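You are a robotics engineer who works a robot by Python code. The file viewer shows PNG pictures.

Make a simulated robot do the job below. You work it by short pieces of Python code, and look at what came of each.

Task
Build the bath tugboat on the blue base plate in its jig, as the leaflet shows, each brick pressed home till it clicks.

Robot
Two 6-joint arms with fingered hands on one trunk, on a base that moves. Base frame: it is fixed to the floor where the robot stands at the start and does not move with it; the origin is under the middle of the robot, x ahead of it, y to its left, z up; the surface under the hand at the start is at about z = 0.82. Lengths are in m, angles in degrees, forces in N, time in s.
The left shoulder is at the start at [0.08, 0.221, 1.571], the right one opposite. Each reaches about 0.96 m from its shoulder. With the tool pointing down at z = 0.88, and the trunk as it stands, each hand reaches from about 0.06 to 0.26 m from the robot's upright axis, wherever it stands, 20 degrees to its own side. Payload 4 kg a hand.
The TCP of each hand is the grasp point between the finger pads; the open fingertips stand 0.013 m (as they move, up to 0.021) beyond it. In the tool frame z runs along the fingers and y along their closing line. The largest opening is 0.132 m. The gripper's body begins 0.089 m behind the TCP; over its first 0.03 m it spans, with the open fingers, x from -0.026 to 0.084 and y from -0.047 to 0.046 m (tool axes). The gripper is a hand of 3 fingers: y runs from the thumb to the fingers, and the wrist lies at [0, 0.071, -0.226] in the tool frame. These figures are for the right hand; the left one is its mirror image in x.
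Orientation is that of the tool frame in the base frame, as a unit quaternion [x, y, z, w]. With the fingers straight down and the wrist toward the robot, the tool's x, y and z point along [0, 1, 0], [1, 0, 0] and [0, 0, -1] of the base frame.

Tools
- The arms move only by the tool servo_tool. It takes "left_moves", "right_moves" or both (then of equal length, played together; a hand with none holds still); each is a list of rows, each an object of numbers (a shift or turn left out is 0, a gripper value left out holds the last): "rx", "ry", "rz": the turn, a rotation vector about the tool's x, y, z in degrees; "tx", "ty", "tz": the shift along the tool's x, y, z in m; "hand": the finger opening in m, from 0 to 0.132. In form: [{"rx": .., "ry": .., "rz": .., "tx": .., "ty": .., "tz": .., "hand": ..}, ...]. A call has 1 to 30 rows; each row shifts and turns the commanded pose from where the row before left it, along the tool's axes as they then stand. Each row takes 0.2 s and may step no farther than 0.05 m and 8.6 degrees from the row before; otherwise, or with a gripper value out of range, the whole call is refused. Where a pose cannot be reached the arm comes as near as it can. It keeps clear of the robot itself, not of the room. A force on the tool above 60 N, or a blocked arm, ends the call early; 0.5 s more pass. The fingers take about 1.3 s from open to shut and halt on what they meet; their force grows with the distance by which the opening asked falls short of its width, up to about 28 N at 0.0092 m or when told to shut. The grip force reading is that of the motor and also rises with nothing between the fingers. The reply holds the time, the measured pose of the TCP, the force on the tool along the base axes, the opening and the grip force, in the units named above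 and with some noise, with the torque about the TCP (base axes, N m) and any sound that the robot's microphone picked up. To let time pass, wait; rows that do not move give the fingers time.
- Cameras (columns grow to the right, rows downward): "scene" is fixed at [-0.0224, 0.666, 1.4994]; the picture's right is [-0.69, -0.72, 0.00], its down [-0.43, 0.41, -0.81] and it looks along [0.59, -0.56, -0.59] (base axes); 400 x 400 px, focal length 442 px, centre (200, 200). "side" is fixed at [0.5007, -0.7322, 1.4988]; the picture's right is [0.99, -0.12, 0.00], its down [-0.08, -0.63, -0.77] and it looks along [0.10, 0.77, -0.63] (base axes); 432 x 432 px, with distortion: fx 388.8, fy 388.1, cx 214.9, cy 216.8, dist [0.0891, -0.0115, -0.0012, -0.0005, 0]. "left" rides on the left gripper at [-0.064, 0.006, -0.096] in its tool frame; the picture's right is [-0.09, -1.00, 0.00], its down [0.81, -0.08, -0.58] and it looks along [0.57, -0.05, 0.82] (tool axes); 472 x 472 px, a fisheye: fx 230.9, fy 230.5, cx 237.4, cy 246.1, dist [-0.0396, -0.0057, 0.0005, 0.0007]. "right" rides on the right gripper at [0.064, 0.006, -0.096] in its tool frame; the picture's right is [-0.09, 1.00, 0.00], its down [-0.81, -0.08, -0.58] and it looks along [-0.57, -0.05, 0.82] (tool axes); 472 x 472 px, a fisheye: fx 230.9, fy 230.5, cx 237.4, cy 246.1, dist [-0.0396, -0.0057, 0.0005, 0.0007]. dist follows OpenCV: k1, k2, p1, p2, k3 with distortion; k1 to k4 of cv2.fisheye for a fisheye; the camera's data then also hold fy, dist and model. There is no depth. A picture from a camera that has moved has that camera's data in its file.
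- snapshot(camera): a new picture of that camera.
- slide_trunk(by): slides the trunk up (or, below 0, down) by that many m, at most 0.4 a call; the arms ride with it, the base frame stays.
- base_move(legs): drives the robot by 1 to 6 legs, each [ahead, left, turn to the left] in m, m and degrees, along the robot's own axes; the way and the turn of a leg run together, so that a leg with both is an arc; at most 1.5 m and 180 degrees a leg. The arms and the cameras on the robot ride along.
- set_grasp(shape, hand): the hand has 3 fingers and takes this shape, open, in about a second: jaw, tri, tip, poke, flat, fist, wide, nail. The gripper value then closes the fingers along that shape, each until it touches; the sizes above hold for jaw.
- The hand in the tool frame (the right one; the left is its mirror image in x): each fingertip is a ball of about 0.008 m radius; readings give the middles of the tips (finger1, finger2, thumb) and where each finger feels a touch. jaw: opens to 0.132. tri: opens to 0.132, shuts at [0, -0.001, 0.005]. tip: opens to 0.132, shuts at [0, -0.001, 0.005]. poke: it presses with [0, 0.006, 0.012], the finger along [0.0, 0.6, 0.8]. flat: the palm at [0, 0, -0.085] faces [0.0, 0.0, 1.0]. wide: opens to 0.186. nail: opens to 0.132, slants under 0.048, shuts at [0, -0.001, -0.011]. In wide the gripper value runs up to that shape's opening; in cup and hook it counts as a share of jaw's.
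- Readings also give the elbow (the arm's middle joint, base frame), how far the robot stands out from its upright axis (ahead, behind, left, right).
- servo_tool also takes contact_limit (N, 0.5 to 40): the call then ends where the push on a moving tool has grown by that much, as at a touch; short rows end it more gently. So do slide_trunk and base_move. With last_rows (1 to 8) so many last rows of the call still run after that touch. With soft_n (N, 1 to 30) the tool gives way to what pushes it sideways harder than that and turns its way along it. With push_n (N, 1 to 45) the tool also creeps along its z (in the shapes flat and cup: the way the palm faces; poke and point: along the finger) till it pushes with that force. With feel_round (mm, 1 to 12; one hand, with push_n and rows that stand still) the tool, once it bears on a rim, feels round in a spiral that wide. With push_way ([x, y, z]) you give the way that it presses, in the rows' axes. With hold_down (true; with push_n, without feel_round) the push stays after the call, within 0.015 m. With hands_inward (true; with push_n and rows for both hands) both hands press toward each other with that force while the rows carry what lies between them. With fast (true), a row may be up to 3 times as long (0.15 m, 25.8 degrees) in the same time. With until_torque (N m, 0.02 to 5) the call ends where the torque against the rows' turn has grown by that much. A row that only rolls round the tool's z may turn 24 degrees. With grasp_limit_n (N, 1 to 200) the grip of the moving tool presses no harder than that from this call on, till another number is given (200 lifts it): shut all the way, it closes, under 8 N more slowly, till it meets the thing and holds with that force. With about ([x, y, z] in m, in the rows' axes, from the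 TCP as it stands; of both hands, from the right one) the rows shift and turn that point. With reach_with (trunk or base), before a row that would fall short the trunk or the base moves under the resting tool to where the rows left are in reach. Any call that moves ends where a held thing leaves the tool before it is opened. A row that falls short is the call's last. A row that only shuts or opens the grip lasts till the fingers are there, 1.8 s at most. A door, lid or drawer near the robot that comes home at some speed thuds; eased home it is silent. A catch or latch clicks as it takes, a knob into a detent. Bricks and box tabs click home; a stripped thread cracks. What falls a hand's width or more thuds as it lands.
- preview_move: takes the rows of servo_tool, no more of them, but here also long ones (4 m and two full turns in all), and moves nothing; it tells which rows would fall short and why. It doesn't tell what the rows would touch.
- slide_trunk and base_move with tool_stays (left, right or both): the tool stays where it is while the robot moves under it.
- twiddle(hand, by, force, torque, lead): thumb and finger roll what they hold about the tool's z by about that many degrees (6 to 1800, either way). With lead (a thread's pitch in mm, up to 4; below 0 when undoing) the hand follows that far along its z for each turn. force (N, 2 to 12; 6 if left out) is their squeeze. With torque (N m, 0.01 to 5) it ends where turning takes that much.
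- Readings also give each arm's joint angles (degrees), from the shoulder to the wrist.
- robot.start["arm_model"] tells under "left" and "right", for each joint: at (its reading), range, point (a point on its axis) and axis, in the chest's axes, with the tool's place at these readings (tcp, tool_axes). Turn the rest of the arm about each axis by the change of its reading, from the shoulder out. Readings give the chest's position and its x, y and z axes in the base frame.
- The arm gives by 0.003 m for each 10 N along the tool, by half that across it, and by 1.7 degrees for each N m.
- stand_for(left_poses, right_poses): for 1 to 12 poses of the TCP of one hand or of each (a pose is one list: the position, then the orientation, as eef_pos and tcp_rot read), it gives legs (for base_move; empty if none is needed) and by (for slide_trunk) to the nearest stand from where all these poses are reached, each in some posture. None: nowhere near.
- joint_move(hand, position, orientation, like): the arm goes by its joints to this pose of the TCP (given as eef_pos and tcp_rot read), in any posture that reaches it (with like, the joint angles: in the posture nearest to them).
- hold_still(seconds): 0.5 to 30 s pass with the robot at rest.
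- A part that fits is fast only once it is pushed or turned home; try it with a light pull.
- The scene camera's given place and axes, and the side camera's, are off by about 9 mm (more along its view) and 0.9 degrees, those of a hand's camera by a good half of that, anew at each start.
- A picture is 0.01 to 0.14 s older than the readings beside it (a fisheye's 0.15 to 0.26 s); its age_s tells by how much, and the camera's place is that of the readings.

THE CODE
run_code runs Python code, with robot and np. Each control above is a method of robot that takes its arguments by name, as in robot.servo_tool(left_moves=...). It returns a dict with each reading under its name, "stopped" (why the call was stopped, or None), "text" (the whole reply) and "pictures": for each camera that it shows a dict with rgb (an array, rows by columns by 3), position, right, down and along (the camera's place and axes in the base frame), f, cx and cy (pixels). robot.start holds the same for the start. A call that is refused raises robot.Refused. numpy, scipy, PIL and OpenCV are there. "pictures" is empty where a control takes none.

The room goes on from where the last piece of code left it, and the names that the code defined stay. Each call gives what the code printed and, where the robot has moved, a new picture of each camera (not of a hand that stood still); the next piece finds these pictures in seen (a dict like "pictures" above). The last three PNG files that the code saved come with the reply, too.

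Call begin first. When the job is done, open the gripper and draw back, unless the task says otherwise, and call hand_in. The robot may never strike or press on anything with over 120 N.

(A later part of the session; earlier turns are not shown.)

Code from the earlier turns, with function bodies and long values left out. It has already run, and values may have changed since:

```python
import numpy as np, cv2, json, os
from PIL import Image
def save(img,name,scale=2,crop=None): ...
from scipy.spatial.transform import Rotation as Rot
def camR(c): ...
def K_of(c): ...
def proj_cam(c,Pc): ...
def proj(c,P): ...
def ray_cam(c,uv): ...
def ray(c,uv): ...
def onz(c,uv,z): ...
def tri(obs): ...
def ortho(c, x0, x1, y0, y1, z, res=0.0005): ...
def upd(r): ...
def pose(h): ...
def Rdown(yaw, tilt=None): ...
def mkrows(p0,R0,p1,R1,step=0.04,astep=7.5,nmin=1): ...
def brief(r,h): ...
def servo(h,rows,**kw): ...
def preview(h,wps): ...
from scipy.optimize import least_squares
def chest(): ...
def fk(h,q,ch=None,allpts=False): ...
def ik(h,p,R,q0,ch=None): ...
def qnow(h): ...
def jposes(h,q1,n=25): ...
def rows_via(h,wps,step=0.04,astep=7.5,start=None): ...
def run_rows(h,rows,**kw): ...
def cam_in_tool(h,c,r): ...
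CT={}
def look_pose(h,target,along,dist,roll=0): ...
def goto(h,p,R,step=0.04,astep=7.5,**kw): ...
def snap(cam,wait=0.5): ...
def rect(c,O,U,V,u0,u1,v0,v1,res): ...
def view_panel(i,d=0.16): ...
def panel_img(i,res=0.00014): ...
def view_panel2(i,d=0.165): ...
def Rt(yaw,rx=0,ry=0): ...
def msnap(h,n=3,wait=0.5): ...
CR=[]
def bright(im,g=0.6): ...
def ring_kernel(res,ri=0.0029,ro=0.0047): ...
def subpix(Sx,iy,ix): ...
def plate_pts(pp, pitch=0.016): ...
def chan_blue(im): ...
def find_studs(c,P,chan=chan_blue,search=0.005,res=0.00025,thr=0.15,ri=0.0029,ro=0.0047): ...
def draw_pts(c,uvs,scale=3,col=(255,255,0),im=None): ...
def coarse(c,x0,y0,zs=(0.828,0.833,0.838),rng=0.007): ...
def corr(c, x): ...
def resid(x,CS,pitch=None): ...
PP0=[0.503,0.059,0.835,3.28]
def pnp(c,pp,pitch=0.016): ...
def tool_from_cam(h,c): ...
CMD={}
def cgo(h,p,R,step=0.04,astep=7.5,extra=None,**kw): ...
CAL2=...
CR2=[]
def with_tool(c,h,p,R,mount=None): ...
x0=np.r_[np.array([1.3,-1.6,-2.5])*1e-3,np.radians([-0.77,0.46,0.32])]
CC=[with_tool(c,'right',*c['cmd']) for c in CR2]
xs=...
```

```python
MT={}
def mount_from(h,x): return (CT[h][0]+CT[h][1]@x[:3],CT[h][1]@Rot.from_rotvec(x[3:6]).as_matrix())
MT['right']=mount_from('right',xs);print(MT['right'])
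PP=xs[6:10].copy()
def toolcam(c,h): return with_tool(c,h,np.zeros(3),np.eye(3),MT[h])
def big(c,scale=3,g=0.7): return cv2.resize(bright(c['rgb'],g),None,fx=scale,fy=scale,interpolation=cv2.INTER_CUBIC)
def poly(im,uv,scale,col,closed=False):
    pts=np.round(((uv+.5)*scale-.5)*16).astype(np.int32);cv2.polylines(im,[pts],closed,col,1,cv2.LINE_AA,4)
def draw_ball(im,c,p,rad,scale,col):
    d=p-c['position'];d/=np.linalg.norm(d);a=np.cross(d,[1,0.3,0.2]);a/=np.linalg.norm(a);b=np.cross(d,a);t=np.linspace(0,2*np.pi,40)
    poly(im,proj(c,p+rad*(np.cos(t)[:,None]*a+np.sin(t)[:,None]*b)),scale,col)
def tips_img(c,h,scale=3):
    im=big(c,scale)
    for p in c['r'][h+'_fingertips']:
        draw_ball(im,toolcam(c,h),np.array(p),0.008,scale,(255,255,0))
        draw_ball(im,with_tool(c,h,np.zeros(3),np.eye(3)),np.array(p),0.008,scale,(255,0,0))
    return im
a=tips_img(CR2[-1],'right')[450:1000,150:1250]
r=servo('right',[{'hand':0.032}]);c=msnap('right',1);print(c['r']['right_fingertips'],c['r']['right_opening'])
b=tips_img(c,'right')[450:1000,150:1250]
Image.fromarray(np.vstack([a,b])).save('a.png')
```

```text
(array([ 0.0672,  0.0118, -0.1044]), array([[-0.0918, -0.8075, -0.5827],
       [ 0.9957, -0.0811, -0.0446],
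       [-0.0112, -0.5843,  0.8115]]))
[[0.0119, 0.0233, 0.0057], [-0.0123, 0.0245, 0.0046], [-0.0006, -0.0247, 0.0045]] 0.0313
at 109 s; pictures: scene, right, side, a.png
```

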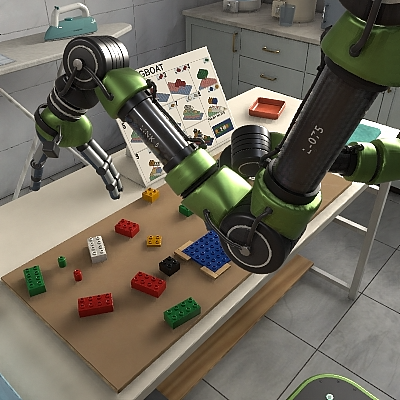

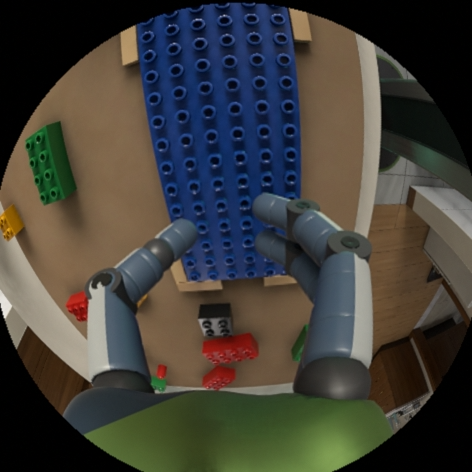

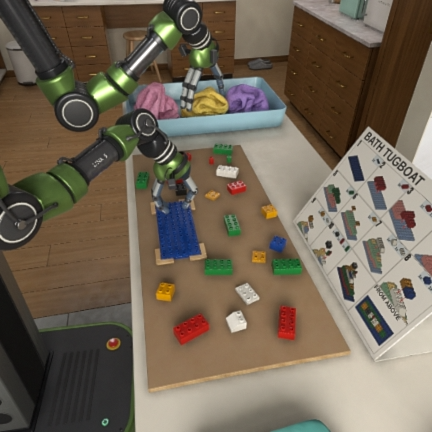

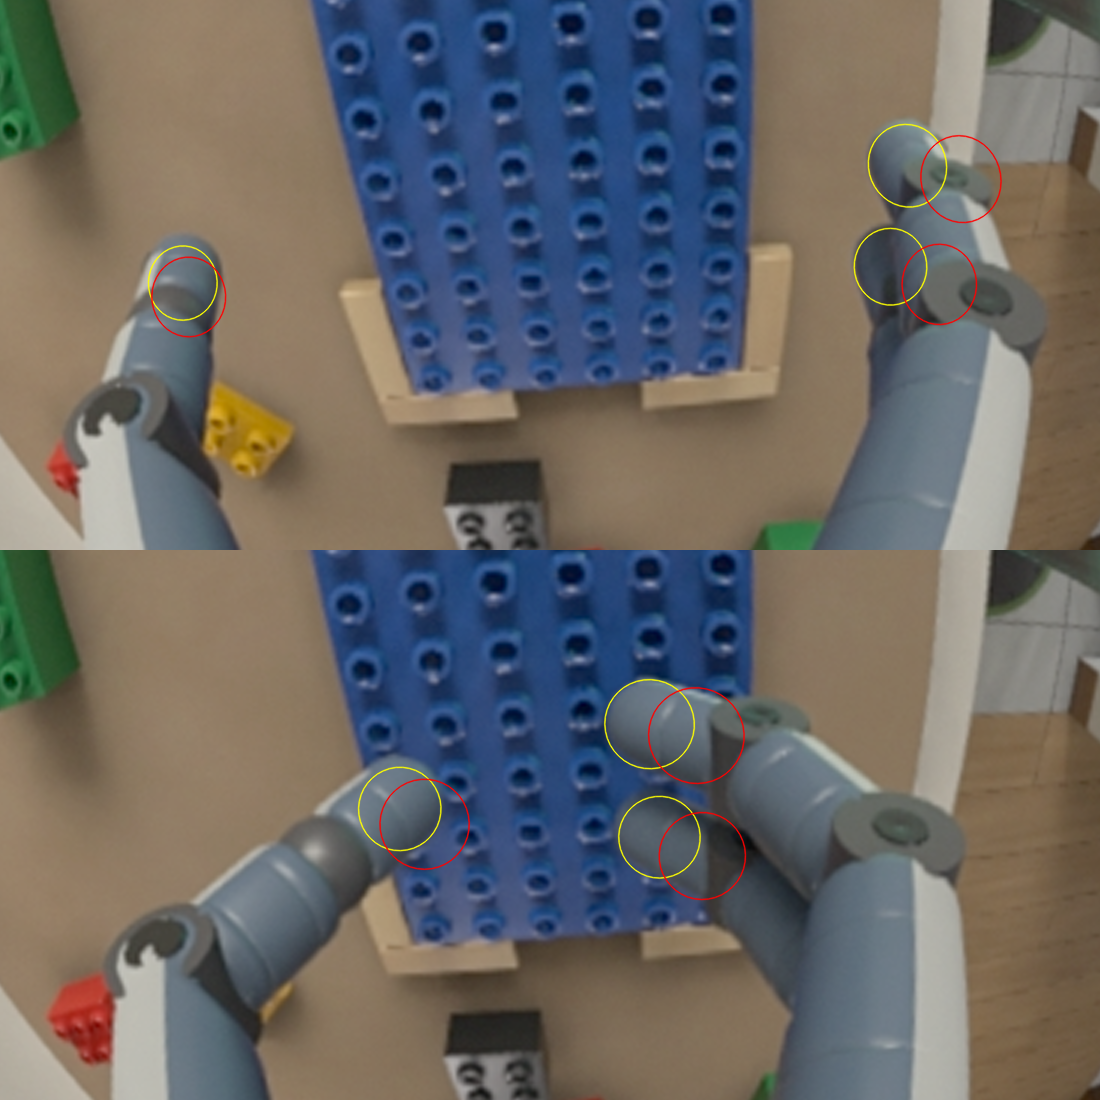

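```python
r=cgo('right',[0.5,0.08,0.92],Rt(183))
ims=[]
for sh in ('tri','tip','nail'):
    r=upd(robot.set_grasp(shape=sh,hand='right'))
    for o in (0.045,0.032,0.016):
        r=servo('right',[{'hand':o}]);print(sh,o,r['right_opening'],r['right_fingertips'])
        if o<0.04:
            c=msnap('right',1);ims.append(tips_img(c,'right',2)[300:800,100:850])
Image.fromarray(np.vstack([np.hstack(ims[i:i+2]) for i in (0,2,4)])).save('a.png')
r=upd(robot.set_grasp(shape='jaw',hand='right'));brief(r,'right')
```

```text
tri 0.045 0.0435 [[0.0116, 0.0302, 0.0059], [-0.0127, 0.0295, 0.0061], [0.0001, -0.0313, 0.0038]]
tri 0.032 0.0313 [[0.0122, 0.0236, 0.0053], [-0.0122, 0.0233, 0.0047], [0.0012, -0.0254, 0.0037]]
tri 0.016 0.016 [[0.0119, 0.0115, 0.0039], [-0.0113, 0.0116, 0.0038], [0.0006, -0.0116, 0.002]]
tip 0.045 0.0425 [[0.0126, 0.0283, 0.0055], [-0.0118, 0.0294, 0.0052], [0.0006, -0.028, 0.0027]]
tip 0.032 0.0298 [[0.0114, 0.0226, 0.0052], [-0.0121, 0.0234, 0.0048], [-0.0008, -0.024, 0.0038]]
tip 0.016 0.0172 [[0.0123, 0.0145, 0.0044], [-0.012, 0.0151, 0.0045], [0.0009, -0.0162, 0.0044]]
nail 0.045 0.0438 [[0.0116, 0.0297, -0.0105], [-0.0119, 0.0296, -0.0106], [-0.0001, -0.0312, -0.0122]]
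nail 0.032 0.0313 [[0.0124, 0.0228, -0.0121], [-0.0118, 0.0228, -0.0119], [0.0006, -0.0228, -0.0131]]
nail 0.016 0.0152 [[0.0121, 0.0149, -0.0102], [-0.0123, 0.0149, -0.0108], [0.0004, -0.0151, -0.013]]
t=130.3 right p=[0.5008 0.0798 0.9206] yaw=-176.9 z=[ 0.0001 -0.0028 -1.    ] F=[-0.2, 0.6, -0.6] T=[0.02, 0.02, 0.0] open=0.1307 g=0.1 stop=None
at 130 s; pictures: scene, right, side, a.png
```

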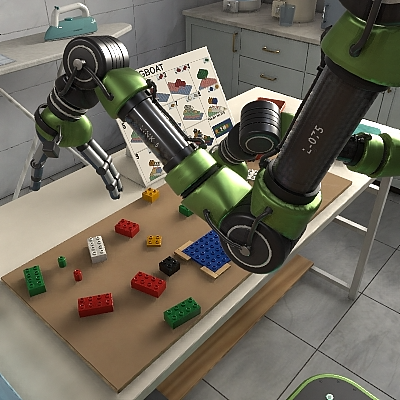

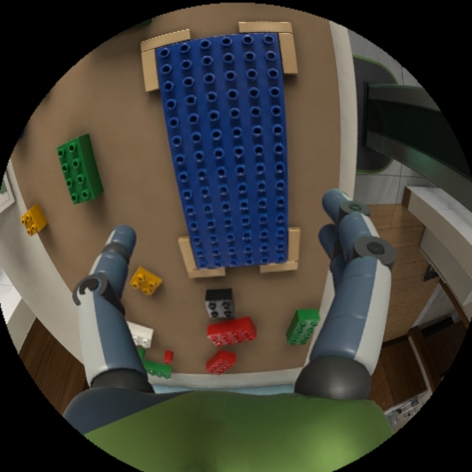

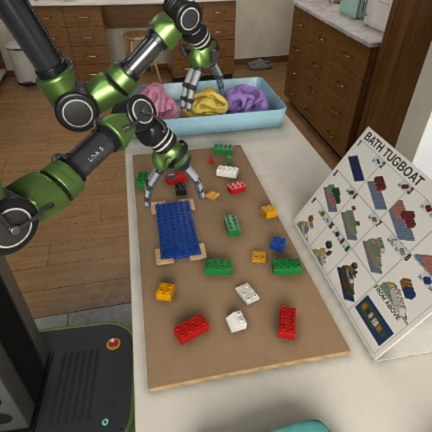

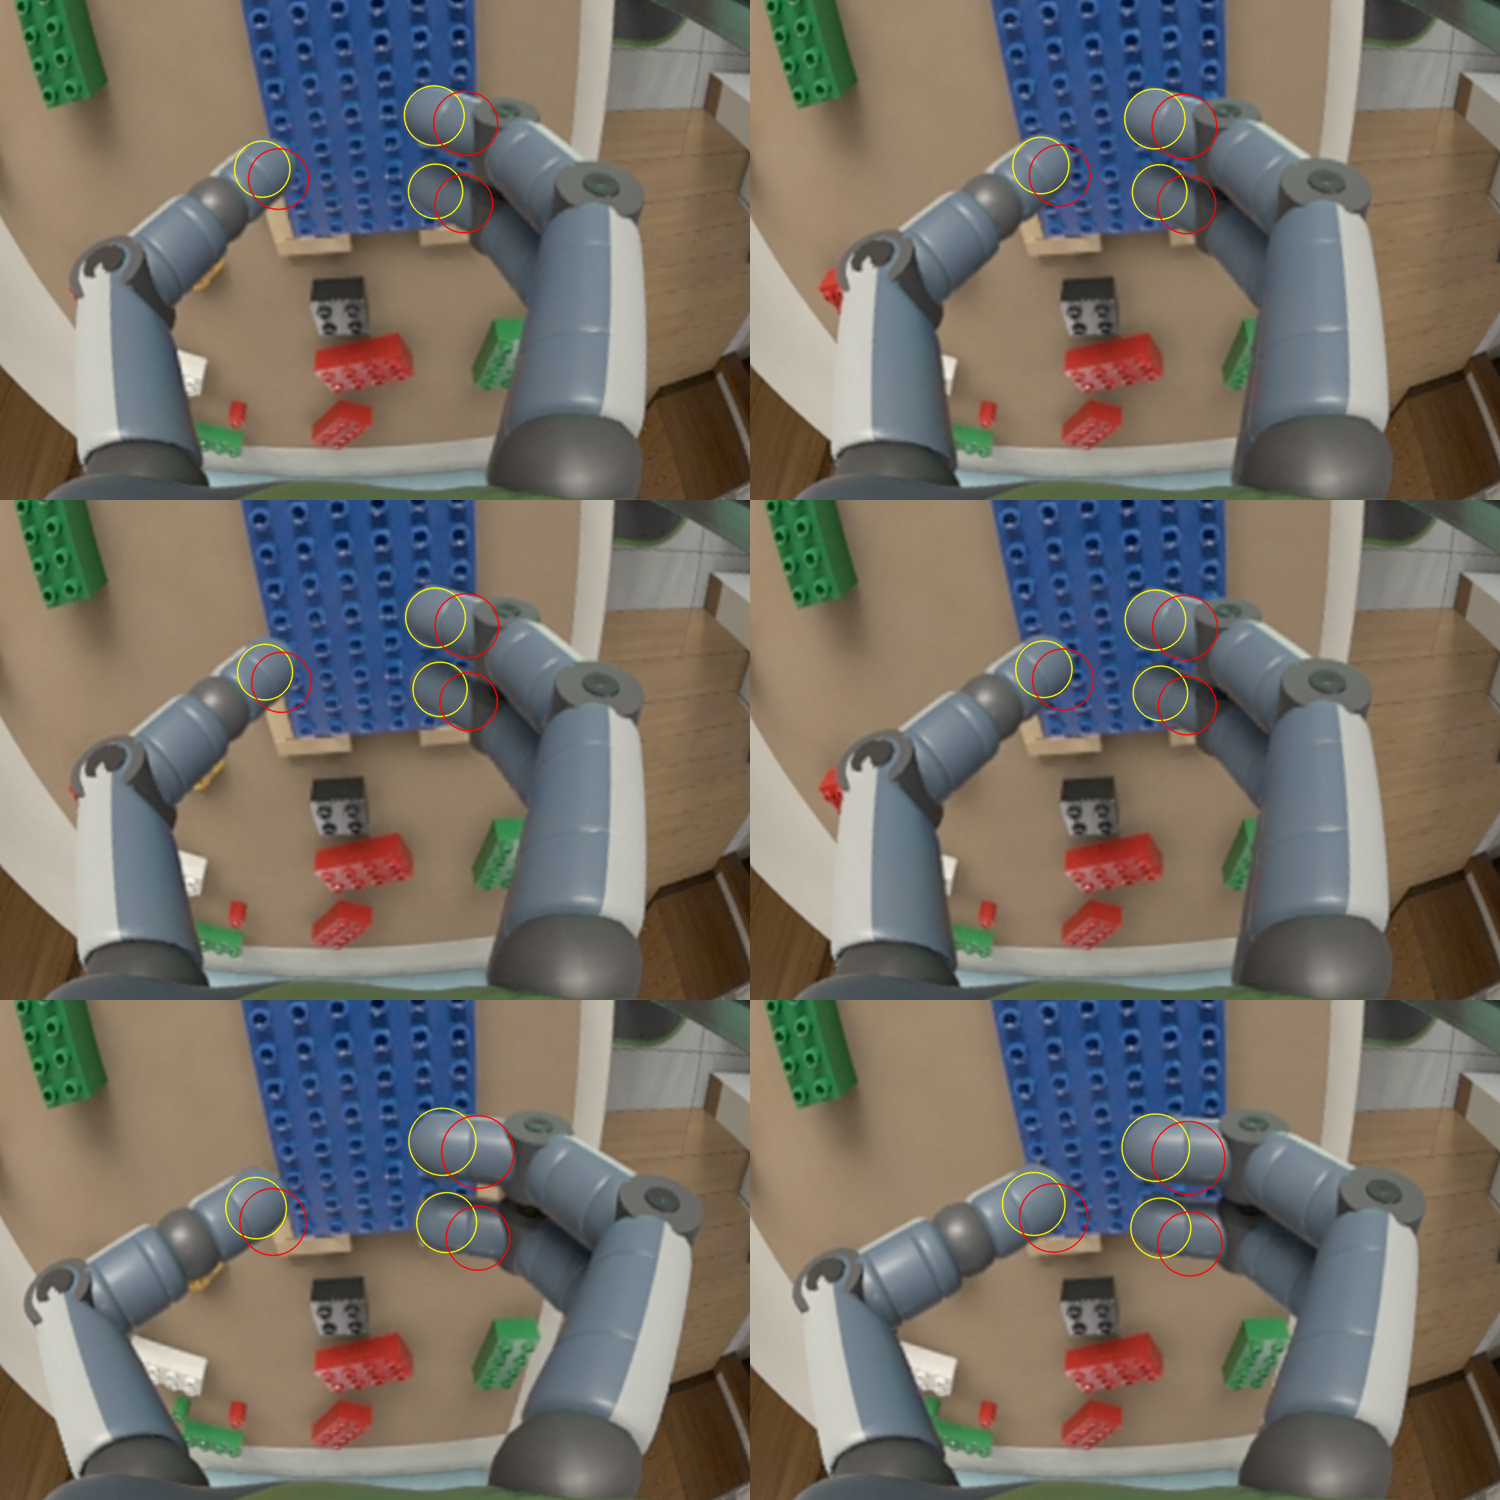

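```python
def look(h,n=1):
    c=msnap(h,n);c['raw']=tool_from_cam(h,c);c['cmd']=CMD[h]
    d=with_tool(c,h,*CMD[h],MT[h]);return d
def cmd_err(h,c): 
    return np.round((c['raw'][0]-c['cmd'][0])*1000,1),np.round(np.degrees(Rot.from_matrix(c['raw'][1]@c['cmd'][1].T).as_rotvec()),2)
SR=[]
for p,yaw in (([0.66,0.06,0.94],160),([0.70,-0.05,0.94],150),([0.70,-0.20,0.94],150),([0.58,-0.20,0.94],150),([0.52,-0.20,0.94],165)):
    print(ik('right',np.array(p),Rt(yaw),qnow('right')))
    r=cgo('right',p,Rt(yaw));assert not r['stopped']
    c=look('right');SR.append(c);print(cmd_err('right',c))
Image.fromarray(np.vstack([np.hstack([big(c,1.5) for c in SR[:2]]),np.hstack([big(c,1.5) for c in SR[2:4]])])).save('a.png')
```

```text
(array([ -35.6333,   22.8131,    0.    ,   79.2753,  -32.6486,  -78.8625, -124.6534]), np.float64(8.265727727665069e-11))
(array([ 1.2,  1.5, -0.8]), array([-0.06, -0.08,  0.4 ]))
(array([ -23.5353,   21.3164,    0.    ,   81.4613,  -31.7901,  -78.3282, -126.7843]), np.float64(4.942537770252486e-13))
(array([ 0.8,  0.9, -1.8]), array([0.11, 0.28, 0.36]))
(array([  -6.7516,   15.0017,    0.    ,   90.5796,  -23.657 ,  -73.1899, -142.9861]), np.float64(5.0328721948859635e-15))
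(array([ 1.9,  0.3, -0.8]), array([0.11, 0.17, 0.49]))
(array([  -9.0801,   -2.7523,    0.    ,  112.4365,  -24.4679,  -77.8459, -142.6285]), np.float64(1.255017149572697e-14))
(array([1.7, 0.3, 0.4]), array([0.06, 0.27, 0.5 ]))
(array([  -7.7856,  -13.2586,    0.    ,  122.4265,  -15.1417,  -72.1602, -157.4118]), np.float64(2.547880701879443e-13))
(array([ 0.9, -1. ,  0.1]), array([ 0.2 , -0.01,  0.18]))
at 140 s; pictures: scene, right, side, a.png
```

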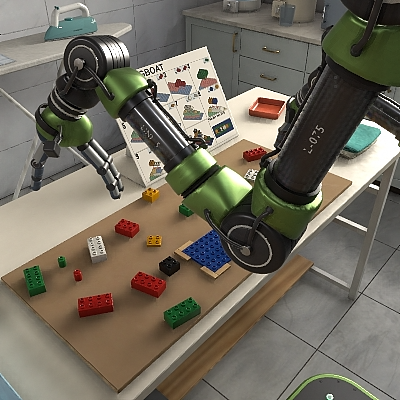

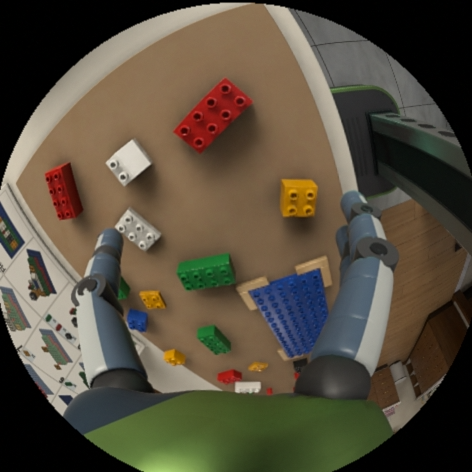

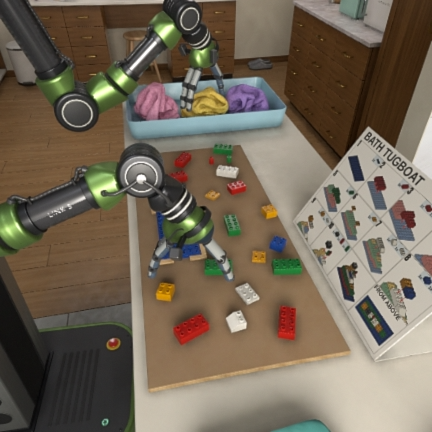

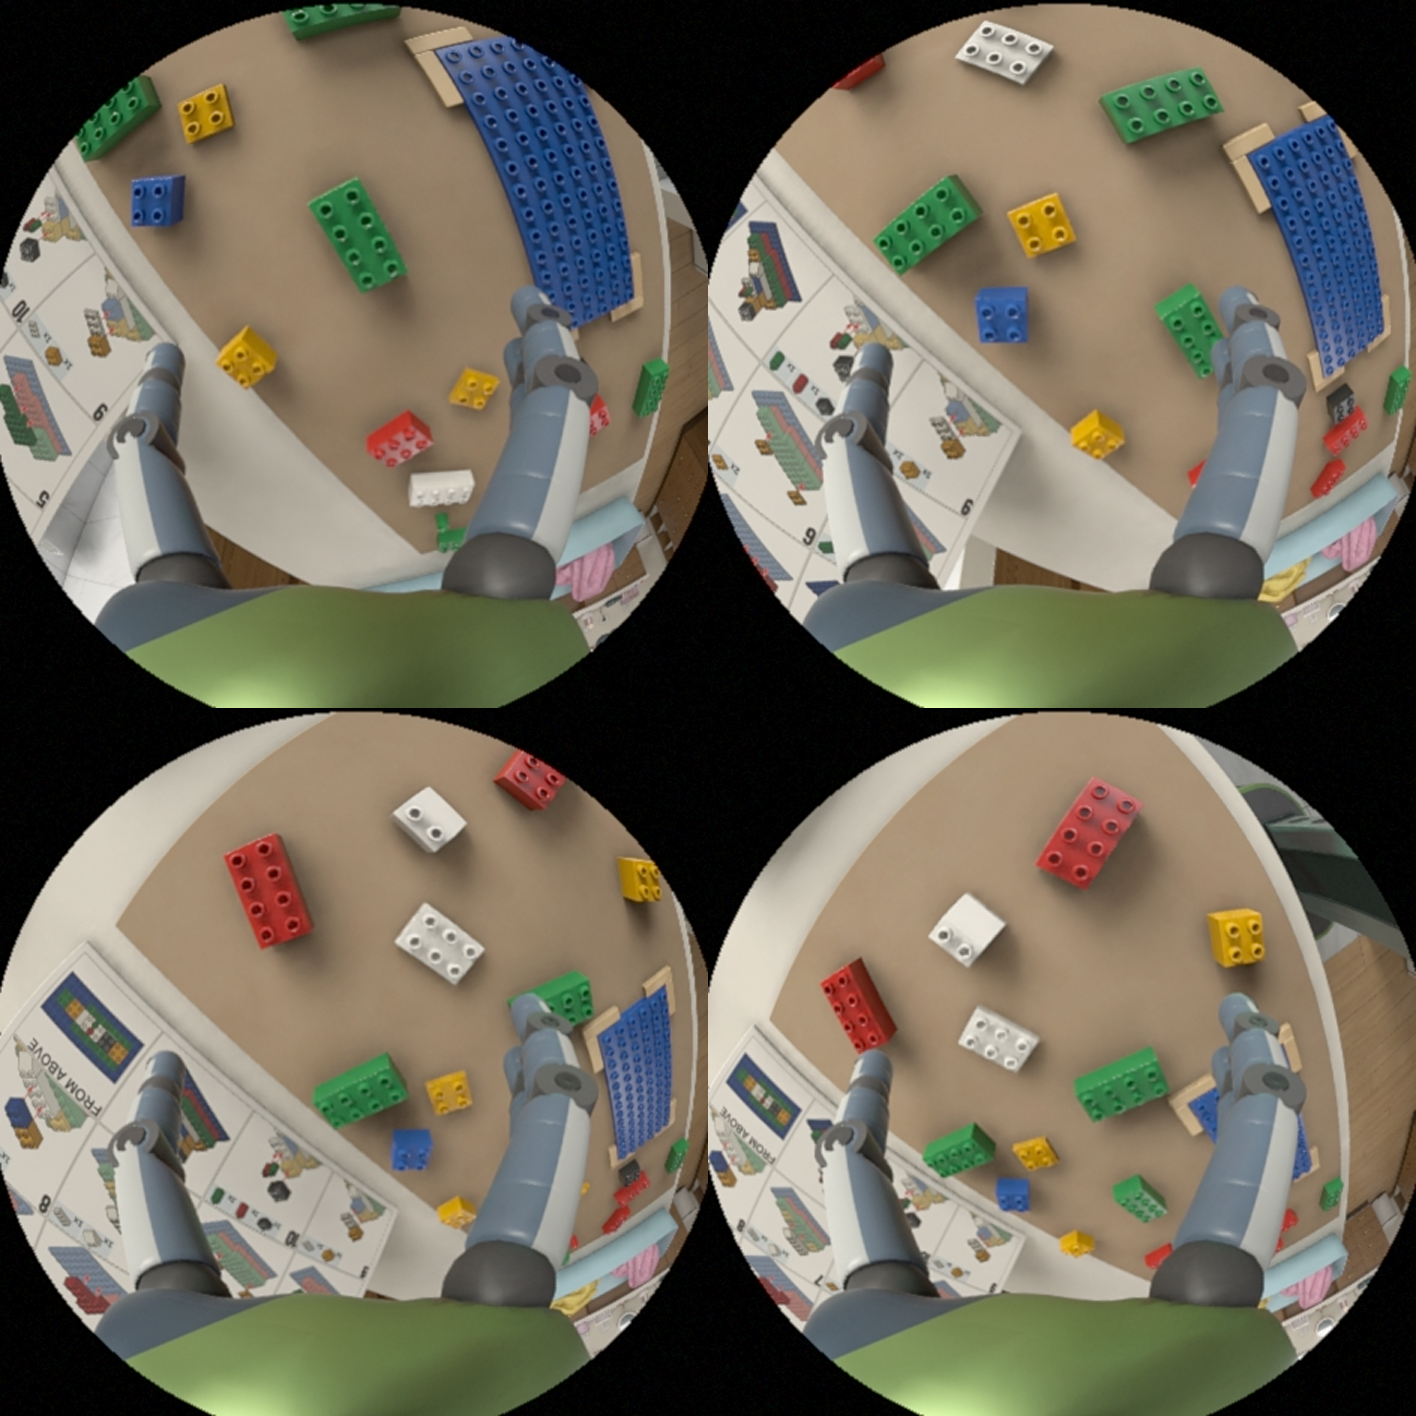

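```python
r=cgo('right',[0.54,-0.27,0.97],Rt(160))
c=msnap('left',1);a=tool_from_cam('left',c);CMD['left']=((a[0]+c['tp'])/2,Rot.from_matrix([a[1],c['tR']]).mean().as_matrix());print(CMD['left'])
CAL3=[([0.53,0.16,0.96],Rt(210)),([0.54,0.07,0.90],Rt(235,-10,-15)),([0.54,0.07,0.885],Rt(250)),([0.53,0.05,0.885],Rt(225)),([0.52,0.04,0.91],Rt(205,18,0)),([0.49,0.04,0.91],Rt(195,-18,0)),([0.5,0.02,0.90],Rt(190,0,20)),([0.5,0.06,0.90],Rt(185,0,-20)),([0.5,0.02,0.885],Rt(183)),([0.5,0.05,0.885],Rt(183)),([0.51,0.07,0.90],Rt(183))]
q=qnow('left');ok=True
for p,R in CAL3:
    q,e=ik('left',np.array(p),R,q);print(np.round(q),round(e,4));ok&=e<1e-3
if ok:
    CL=[]
    for p,R in CAL3:
        r=cgo('left',p,R);assert not r['stopped']
        c=msnap('left',1);c['cmd']=CMD['left'];c['raw']=tool_from_cam('left',c);CL.append(c);print(cmd_err('left',c),np.round((c['tp']-p)*1000,1))
```

```text
(array([0.6089, 0.3597, 1.0623]), array([[ 0.6456, -0.7636, -0.0013],
       [-0.7636, -0.6456, -0.003 ],
       [ 0.0014,  0.003 , -1.    ]]))
[ -18.   -8.    0.  121.  -28.  -85. -137.] 0.0
[ -27.   12.    0.   89.  -33. -108. -110.] 0.0
[ -32.    4.    0.   95.  -41. -105.  -87.] 0.0
[ -35.    0.    0.  100.  -39.  -92. -104.] 0.0
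[ -46.   -8.    0.  107.  -55.  -79. -108.] 0.0
[ -29.   -1.    0.  107.  -15.  -90. -138.] 0.0
[ -29.  -15.    0.  115.  -13.  -58. -131.] 0.0
[ -42.   -3.    0.  103.  -41.  -84. -142.] 0.0
[ -38.   -7.    0.  108.  -27.  -70. -137.] 0.0
[ -34.  -10.    0.  110.  -24.  -68. -141.] 0.0
[ -30.  -10.    0.  113.  -22.  -69. -146.] 0.0
(array([ 1.2, -0.4, -1. ]), array([0.14, 0.03, 0.09])) [-0.4 -1.  -1.5]
(array([ 1.4, -0.9, -1.4]), array([-0.03, -0.04,  0.04])) [ 0.   0.1 -0.4]
(array([ 1.5,  0.6, -0.5]), array([-0.16,  0.29,  0.03])) [ 0.   0.5 -0.3]
(array([ 0.8,  1.2, -1.2]), array([0.3 , 0.11, 0.17])) [-0.5  0.5 -0.4]
(array([ 0.8,  0.5, -1.6]), array([ 0.13,  0.15, -0.26])) [ 1.5  1.3 -0.4]
(array([ 1. ,  0.3, -2.4]), array([-0.05, -0.19,  0.09])) [ 0.6  1.3 -1.8]
(array([-0.7,  1.5,  0.2]), array([0.13, 0.11, 0.15])) [ 0.2  1.1 -0.8]
(array([-0.6,  1. ,  0.2]), array([ 0.1 , -0.25, -0.13])) [ 0.  -0.1  0.7]
(array([ 0.5, -0.3,  0.8]), array([-0.06,  0.04,  0.23])) [-1.   1.7 -0.4]
(array([-0.2,  0.3, -0.8]), array([-0.11,  0.01,  0.27])) [0.5 0.5 0.2]
(array([ 0.3,  1.3, -0.3]), array([0.04, 0.05, 0.25])) [-0.3  1.9 -1. ]
at 163 s; pictures: scene, right, left, side
```

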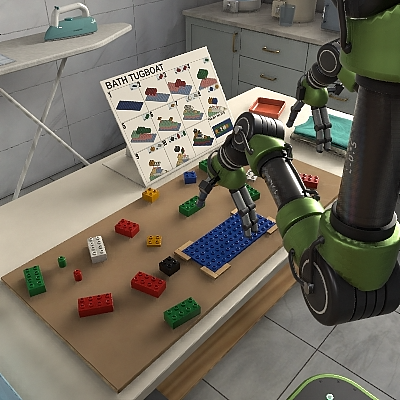

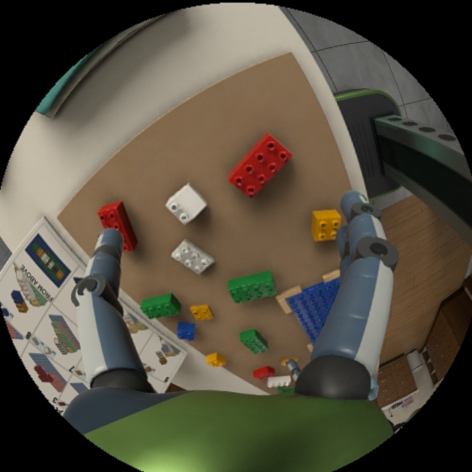

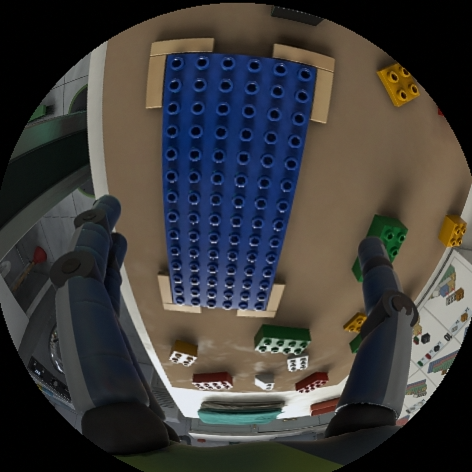

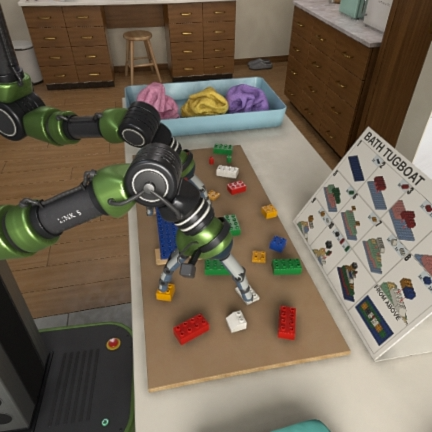

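```python
CLC=[with_tool(c,'left',*c['cmd']) for c in CL]
# init from the plate's corner studs in the last view
c=CLC[-1];P=plate_pts(PP).reshape(14,6,3)
pts=np.array([P[0,0],P[0,5],P[13,0],P[13,5]]);uv=np.array([[176,63],[304,73],[179,301],[259,307.]])
s=least_squares(lambda x:(proj(corr(c,x),pts)-uv).ravel(),np.zeros(6));x0=s.x;print(x0[:3]*1000,np.degrees(x0[3:]),s.fun)
for it in range(2):
    for c in CLC:
        c['studs']=find_studs(corr(c,x0),plate_pts(PP),thr=0.25,search=0.006 if it==0 else 0.003)
    s=least_squares(resid,np.r_[x0,PP,0.016],args=(CLC,0.016),loss='soft_l1',f_scale=1,x_scale=[1e-3]*3+[1e-2]*3+[1e-3]*3+[.5,1e-4])
    print(s.x[:3]*1000,np.degrees(s.x[3:6]),s.x[6:10],np.median(np.abs(s.fun)),np.sqrt(np.mean(s.fun**2)));x0=s.x[:6]
xl=s.x.copy()
for c in CLC:
    c2=corr(c,xl);s=pnp(c2,xl[6:10]);d=corr(c2,s.x)
    print(len(c['studs']),'world',np.round((d['position']-c2['position'])*1000,1),np.round(np.degrees(camR(c2)@s.x[3:]),2),'res',np.round(np.median(np.abs(s.fun)),3))
MT['left']=mount_from('left',xl);print(MT['left'],PP)
Image.fromarray(tips_img(CL[-1],'left')[450:1000,150:1250]).save('a.png')
```

```text
[-4.7184 -1.7326  4.0991] [ 0.0127  0.0899 -0.4742] [-0.0654 -0.4493 -0.191   0.3117  0.4511 -0.0782 -0.2105  0.1979]
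[-7.225  -1.8648  3.6065] [-0.3317  0.6295 -0.0948] [0.4976 0.058  0.8437 3.2294] 0.3317349522297377 0.544329951413918
[-7.3739 -2.4146  3.6362] [-0.5081  0.6575 -0.0335] [0.4976 0.0579 0.8434 3.2077] 0.3437658362824152 0.522687956390491
27 world [ 1.2 -3.   1.1] [0.54 0.28 0.01] res 0.095
78 world [ 1.  -1.2 -0.6] [ 0.19  0.47 -0.07] res 0.075
77 world [1.9 0.3 0.5] [-0.09  0.79 -0.13] res 0.068
72 world [ 1.6 -0.5  0.6] [0.32 0.62 0.05] res 0.079
77 world [ 1.8 -0.6  0.7] [ 0.29  0.45 -0.16] res 0.065
72 world [ 1.  -1.5 -0.9] [ 0.41  0.23 -0.06] res 0.087
43 world [ 0.7 -0.5  0.3] [ 0.39  0.41 -0.02] res 0.057
83 world [ 1.1 -2.   1. ] [ 0.53  0.27 -0.17] res 0.08
72 world [ 0.8 -0.9  0.5] [0.35 0.43 0.17] res 0.106
69 world [ 0.8 -1.1  0.1] [0.41 0.47 0.18] res 0.109
66 world [ 0.7 -0.9 -0.1] [0.35 0.4  0.14] res 0.072
(array([-0.0632,  0.0133, -0.0916]), array([[-0.0995,  0.8098,  0.5782],
       [-0.995 , -0.0761, -0.0647],
       [-0.0084, -0.5818,  0.8133]])) [0.4983 0.0591 0.8425 3.255 ]
at 163 s; pictures: a.png
```

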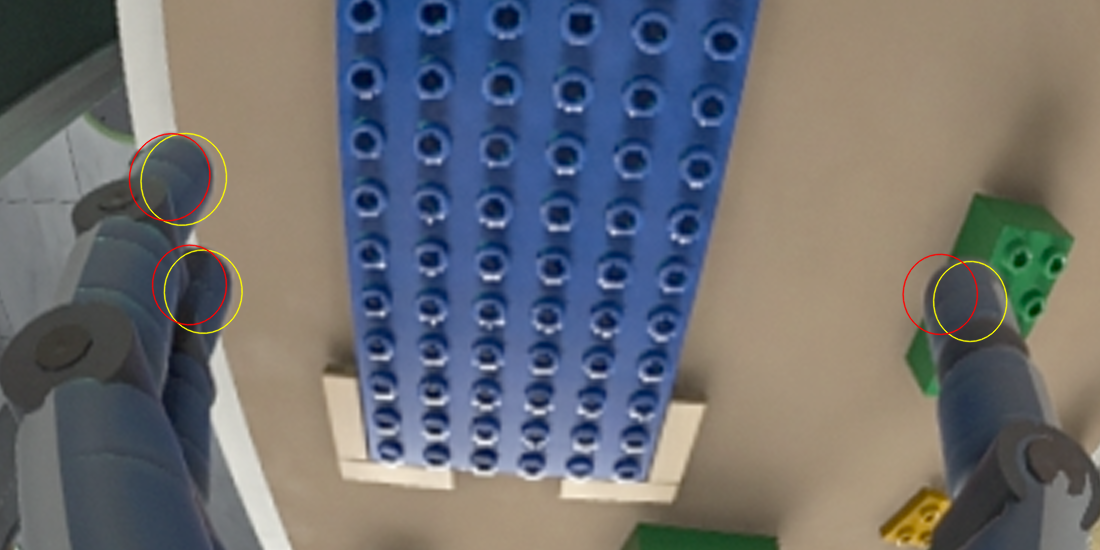

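```python
def pose_fit(h,CS,x0,use):
    obs=[]
    for c in CS:
        if len(c['studs'])<35: continue
        c0=corr(c,x0);s=pnp(c0,PP);d=corr(c0,s.x)
        if use=='raw' or 'cmd' not in c:
            a=c['raw'] if 'raw' in c else tool_from_cam(h,c);tp=((a[0]+c['tp'])/2,Rot.from_matrix([a[1],c['tR']]).mean().as_matrix())
        else: tp=c['cmd']
        obs.append((d['position'],camR(d),tp))
    def f(x):
        mt=mount_from(h,x);Rw=Rot.from_rotvec([0,0,x[9]]).as_matrix();o=[]
        for cp,cR,(tp,tR) in obs:
            cp2=PP[:3]+x[6:9]+Rw@(cp-PP[:3]);cR2=Rw@cR
            R=cR2@mt[1].T;p=cp2-R@mt[0]
            o.append(np.r_[(p-tp)/0.0005,Rot.from_matrix(R@tR.T).as_rotvec()/np.radians(0.12)])
        return np.concatenate(o)
    s=least_squares(f,np.r_[x0[:6],np.zeros(4)],x_scale=1e-3)
    cov=np.linalg.inv(s.jac.T@s.jac)
    print(h,use,'mount',np.round(mount_from(h,s.x)[0]*1000,1),np.round(np.degrees(s.x[3:6]),2),'plate',PP[:3]+s.x[6:9],PP[3]+np.degrees(s.x[9]),'rms',np.round(s.fun.reshape(-1,6).std(0),2),'mean',np.round(s.fun.reshape(-1,6).mean(0),2),'sd',np.round(np.sqrt(np.diag(cov))[:3]*1000,1))
    return s.x
for c in CR+CR2: c['raw']=tool_from_cam('right',c)
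xr1=pose_fit('right',CR2,xs,'cmd');xr2=pose_fit('right',CR+CR2,xs,'raw')
xl1=pose_fit('left',CLC,xl,'cmd');xl2=pose_fit('left',CLC,xl,'raw')
```

```text
right cmd mount [  67.4   12.1 -104.3] [-0.79  0.64  0.18] plate [0.4978 0.0593 0.8425] 3.449544087414248 rms [0.58 0.73 0.81 1.28 1.43 0.96] mean [-0.    0.    0.    0.32  0.42 -0.  ] sd [0.4 0.5 0.6]
right raw mount [  67.2   12.3 -103.8] [-0.77  0.54  0.26] plate [0.4979 0.0599 0.8414] 3.4064941794030963 rms [0.6  0.76 1.11 1.16 1.18 0.62] mean [-0.    0.    0.    0.26  0.47  0.01] sd [0.3 0.3 0.4]
left cmd mount [-62.3  12.6 -92.3] [ 0.    0.58 -0.33] plate [0.4976 0.0584 0.8438] 3.4102452486192236 rms [0.6  0.71 0.96 0.75 0.96 1.38] mean [-0.   -0.   -0.    0.03  0.4  -0.  ] sd [0.4 0.5 0.6]
left raw mount [-62.6  11.9 -91.6] [-0.07  0.53 -0.28] plate [0.4983 0.0594 0.8426] 3.4144121298101773 rms [0.67 0.66 0.8  0.78 0.74 0.51] mean [-0.    0.    0.    0.19  0.23 -0.02] sd [0.4 0.5 0.6]
at 163 s; pictures: none, as the robot has not moved
```

```python
XM={'right':(xr1[:6]+xr2[:6])/2,'left':(xl1[:6]+xl2[:6])/2}
for h in XM: MT[h]=mount_from(h,XM[h])
PP=np.array([0.498,0.0593,0.8425,3.42])
SR=[with_tool(c,'right',*c['cmd'],MT['right']) for c in SR]
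SL=[]
for p,yaw in (([0.52,0.20,0.95],200),([0.66,0.20,0.95],210),([0.66,0.33,0.95],220),([0.54,0.33,0.95],220)):
    print(ik('left',np.array(p),Rt(yaw),qnow('left')))
    r=cgo('left',p,Rt(yaw));assert not r['stopped']
    c=look('left');SL.append(c);print(cmd_err('left',c))
def mosaic(CS,x0,x1,y0,y1,z,res):
    xs=np.arange(x1,x0,-res);ys=np.arange(y1,y0,-res);X,Y=np.meshgrid(xs,ys,indexing='ij')
    best=np.full(X.shape,9.);out=np.zeros(X.shape+(3,),np.uint8)
    for c in CS:
        uv=proj(c,np.stack([X.ravel(),Y.ravel(),np.full(X.size,z)],1)).reshape(X.shape+(2,))
        ok=(np.hypot(uv[...,0]-236,uv[...,1]-236)<228)&((uv[...,1]<190)|((uv[...,0]>130)&(uv[...,0]<335)&(uv[...,1]<380)))
        d=np.where(ok,np.hypot(X-c['position'][0],Y-c['position'][1]),9.)
        m=d<best;im=cv2.remap(c['rgb'],uv[...,0].astype(np.float32),uv[...,1].astype(np.float32),cv2.INTER_CUBIC);out[m]=im[m];best[m]=d[m]
    return out
im=bright(mosaic(SR+SL,0.38,0.83,-0.35,0.50,0.853,0.0005),0.75)
Image.fromarray(im).save('a.png')
```

```text
(array([  -8.7805,  -12.4254,    0.    ,  123.43  ,  -18.5974,  -75.5841, -152.3663]), np.float64(9.441889837018154e-15))
(array([0.2, 1. , 0.1]), array([-0.02,  0.13, -0.07]))
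(array([  -7.3361,    9.4537,    0.    ,   99.6577,  -23.583 ,  -76.719 , -143.9562]), np.float64(3.076145448938973e-12))
(array([ 0.7,  0.6, -0.8]), array([0.  , 0.22, 0.  ]))
(array([   8.1962,   10.4601,    0.    ,   98.5401,  -20.5646,  -74.6067, -148.9024]), np.float64(1.1357977312359437e-10))
(array([ 0.6,  0.9, -0.1]), array([-0.14,  0.08, -0.03]))
(array([  11.4469,   -6.8625,    0.    ,  118.3331,  -18.4861,  -75.9189, -152.7396]), np.float64(1.7491548877294512e-15))
(array([ 1.3, -0.2, -1.5]), array([-0.1 ,  0.12, -0.02]))
at 171 s; pictures: scene, left, side, a.png
```

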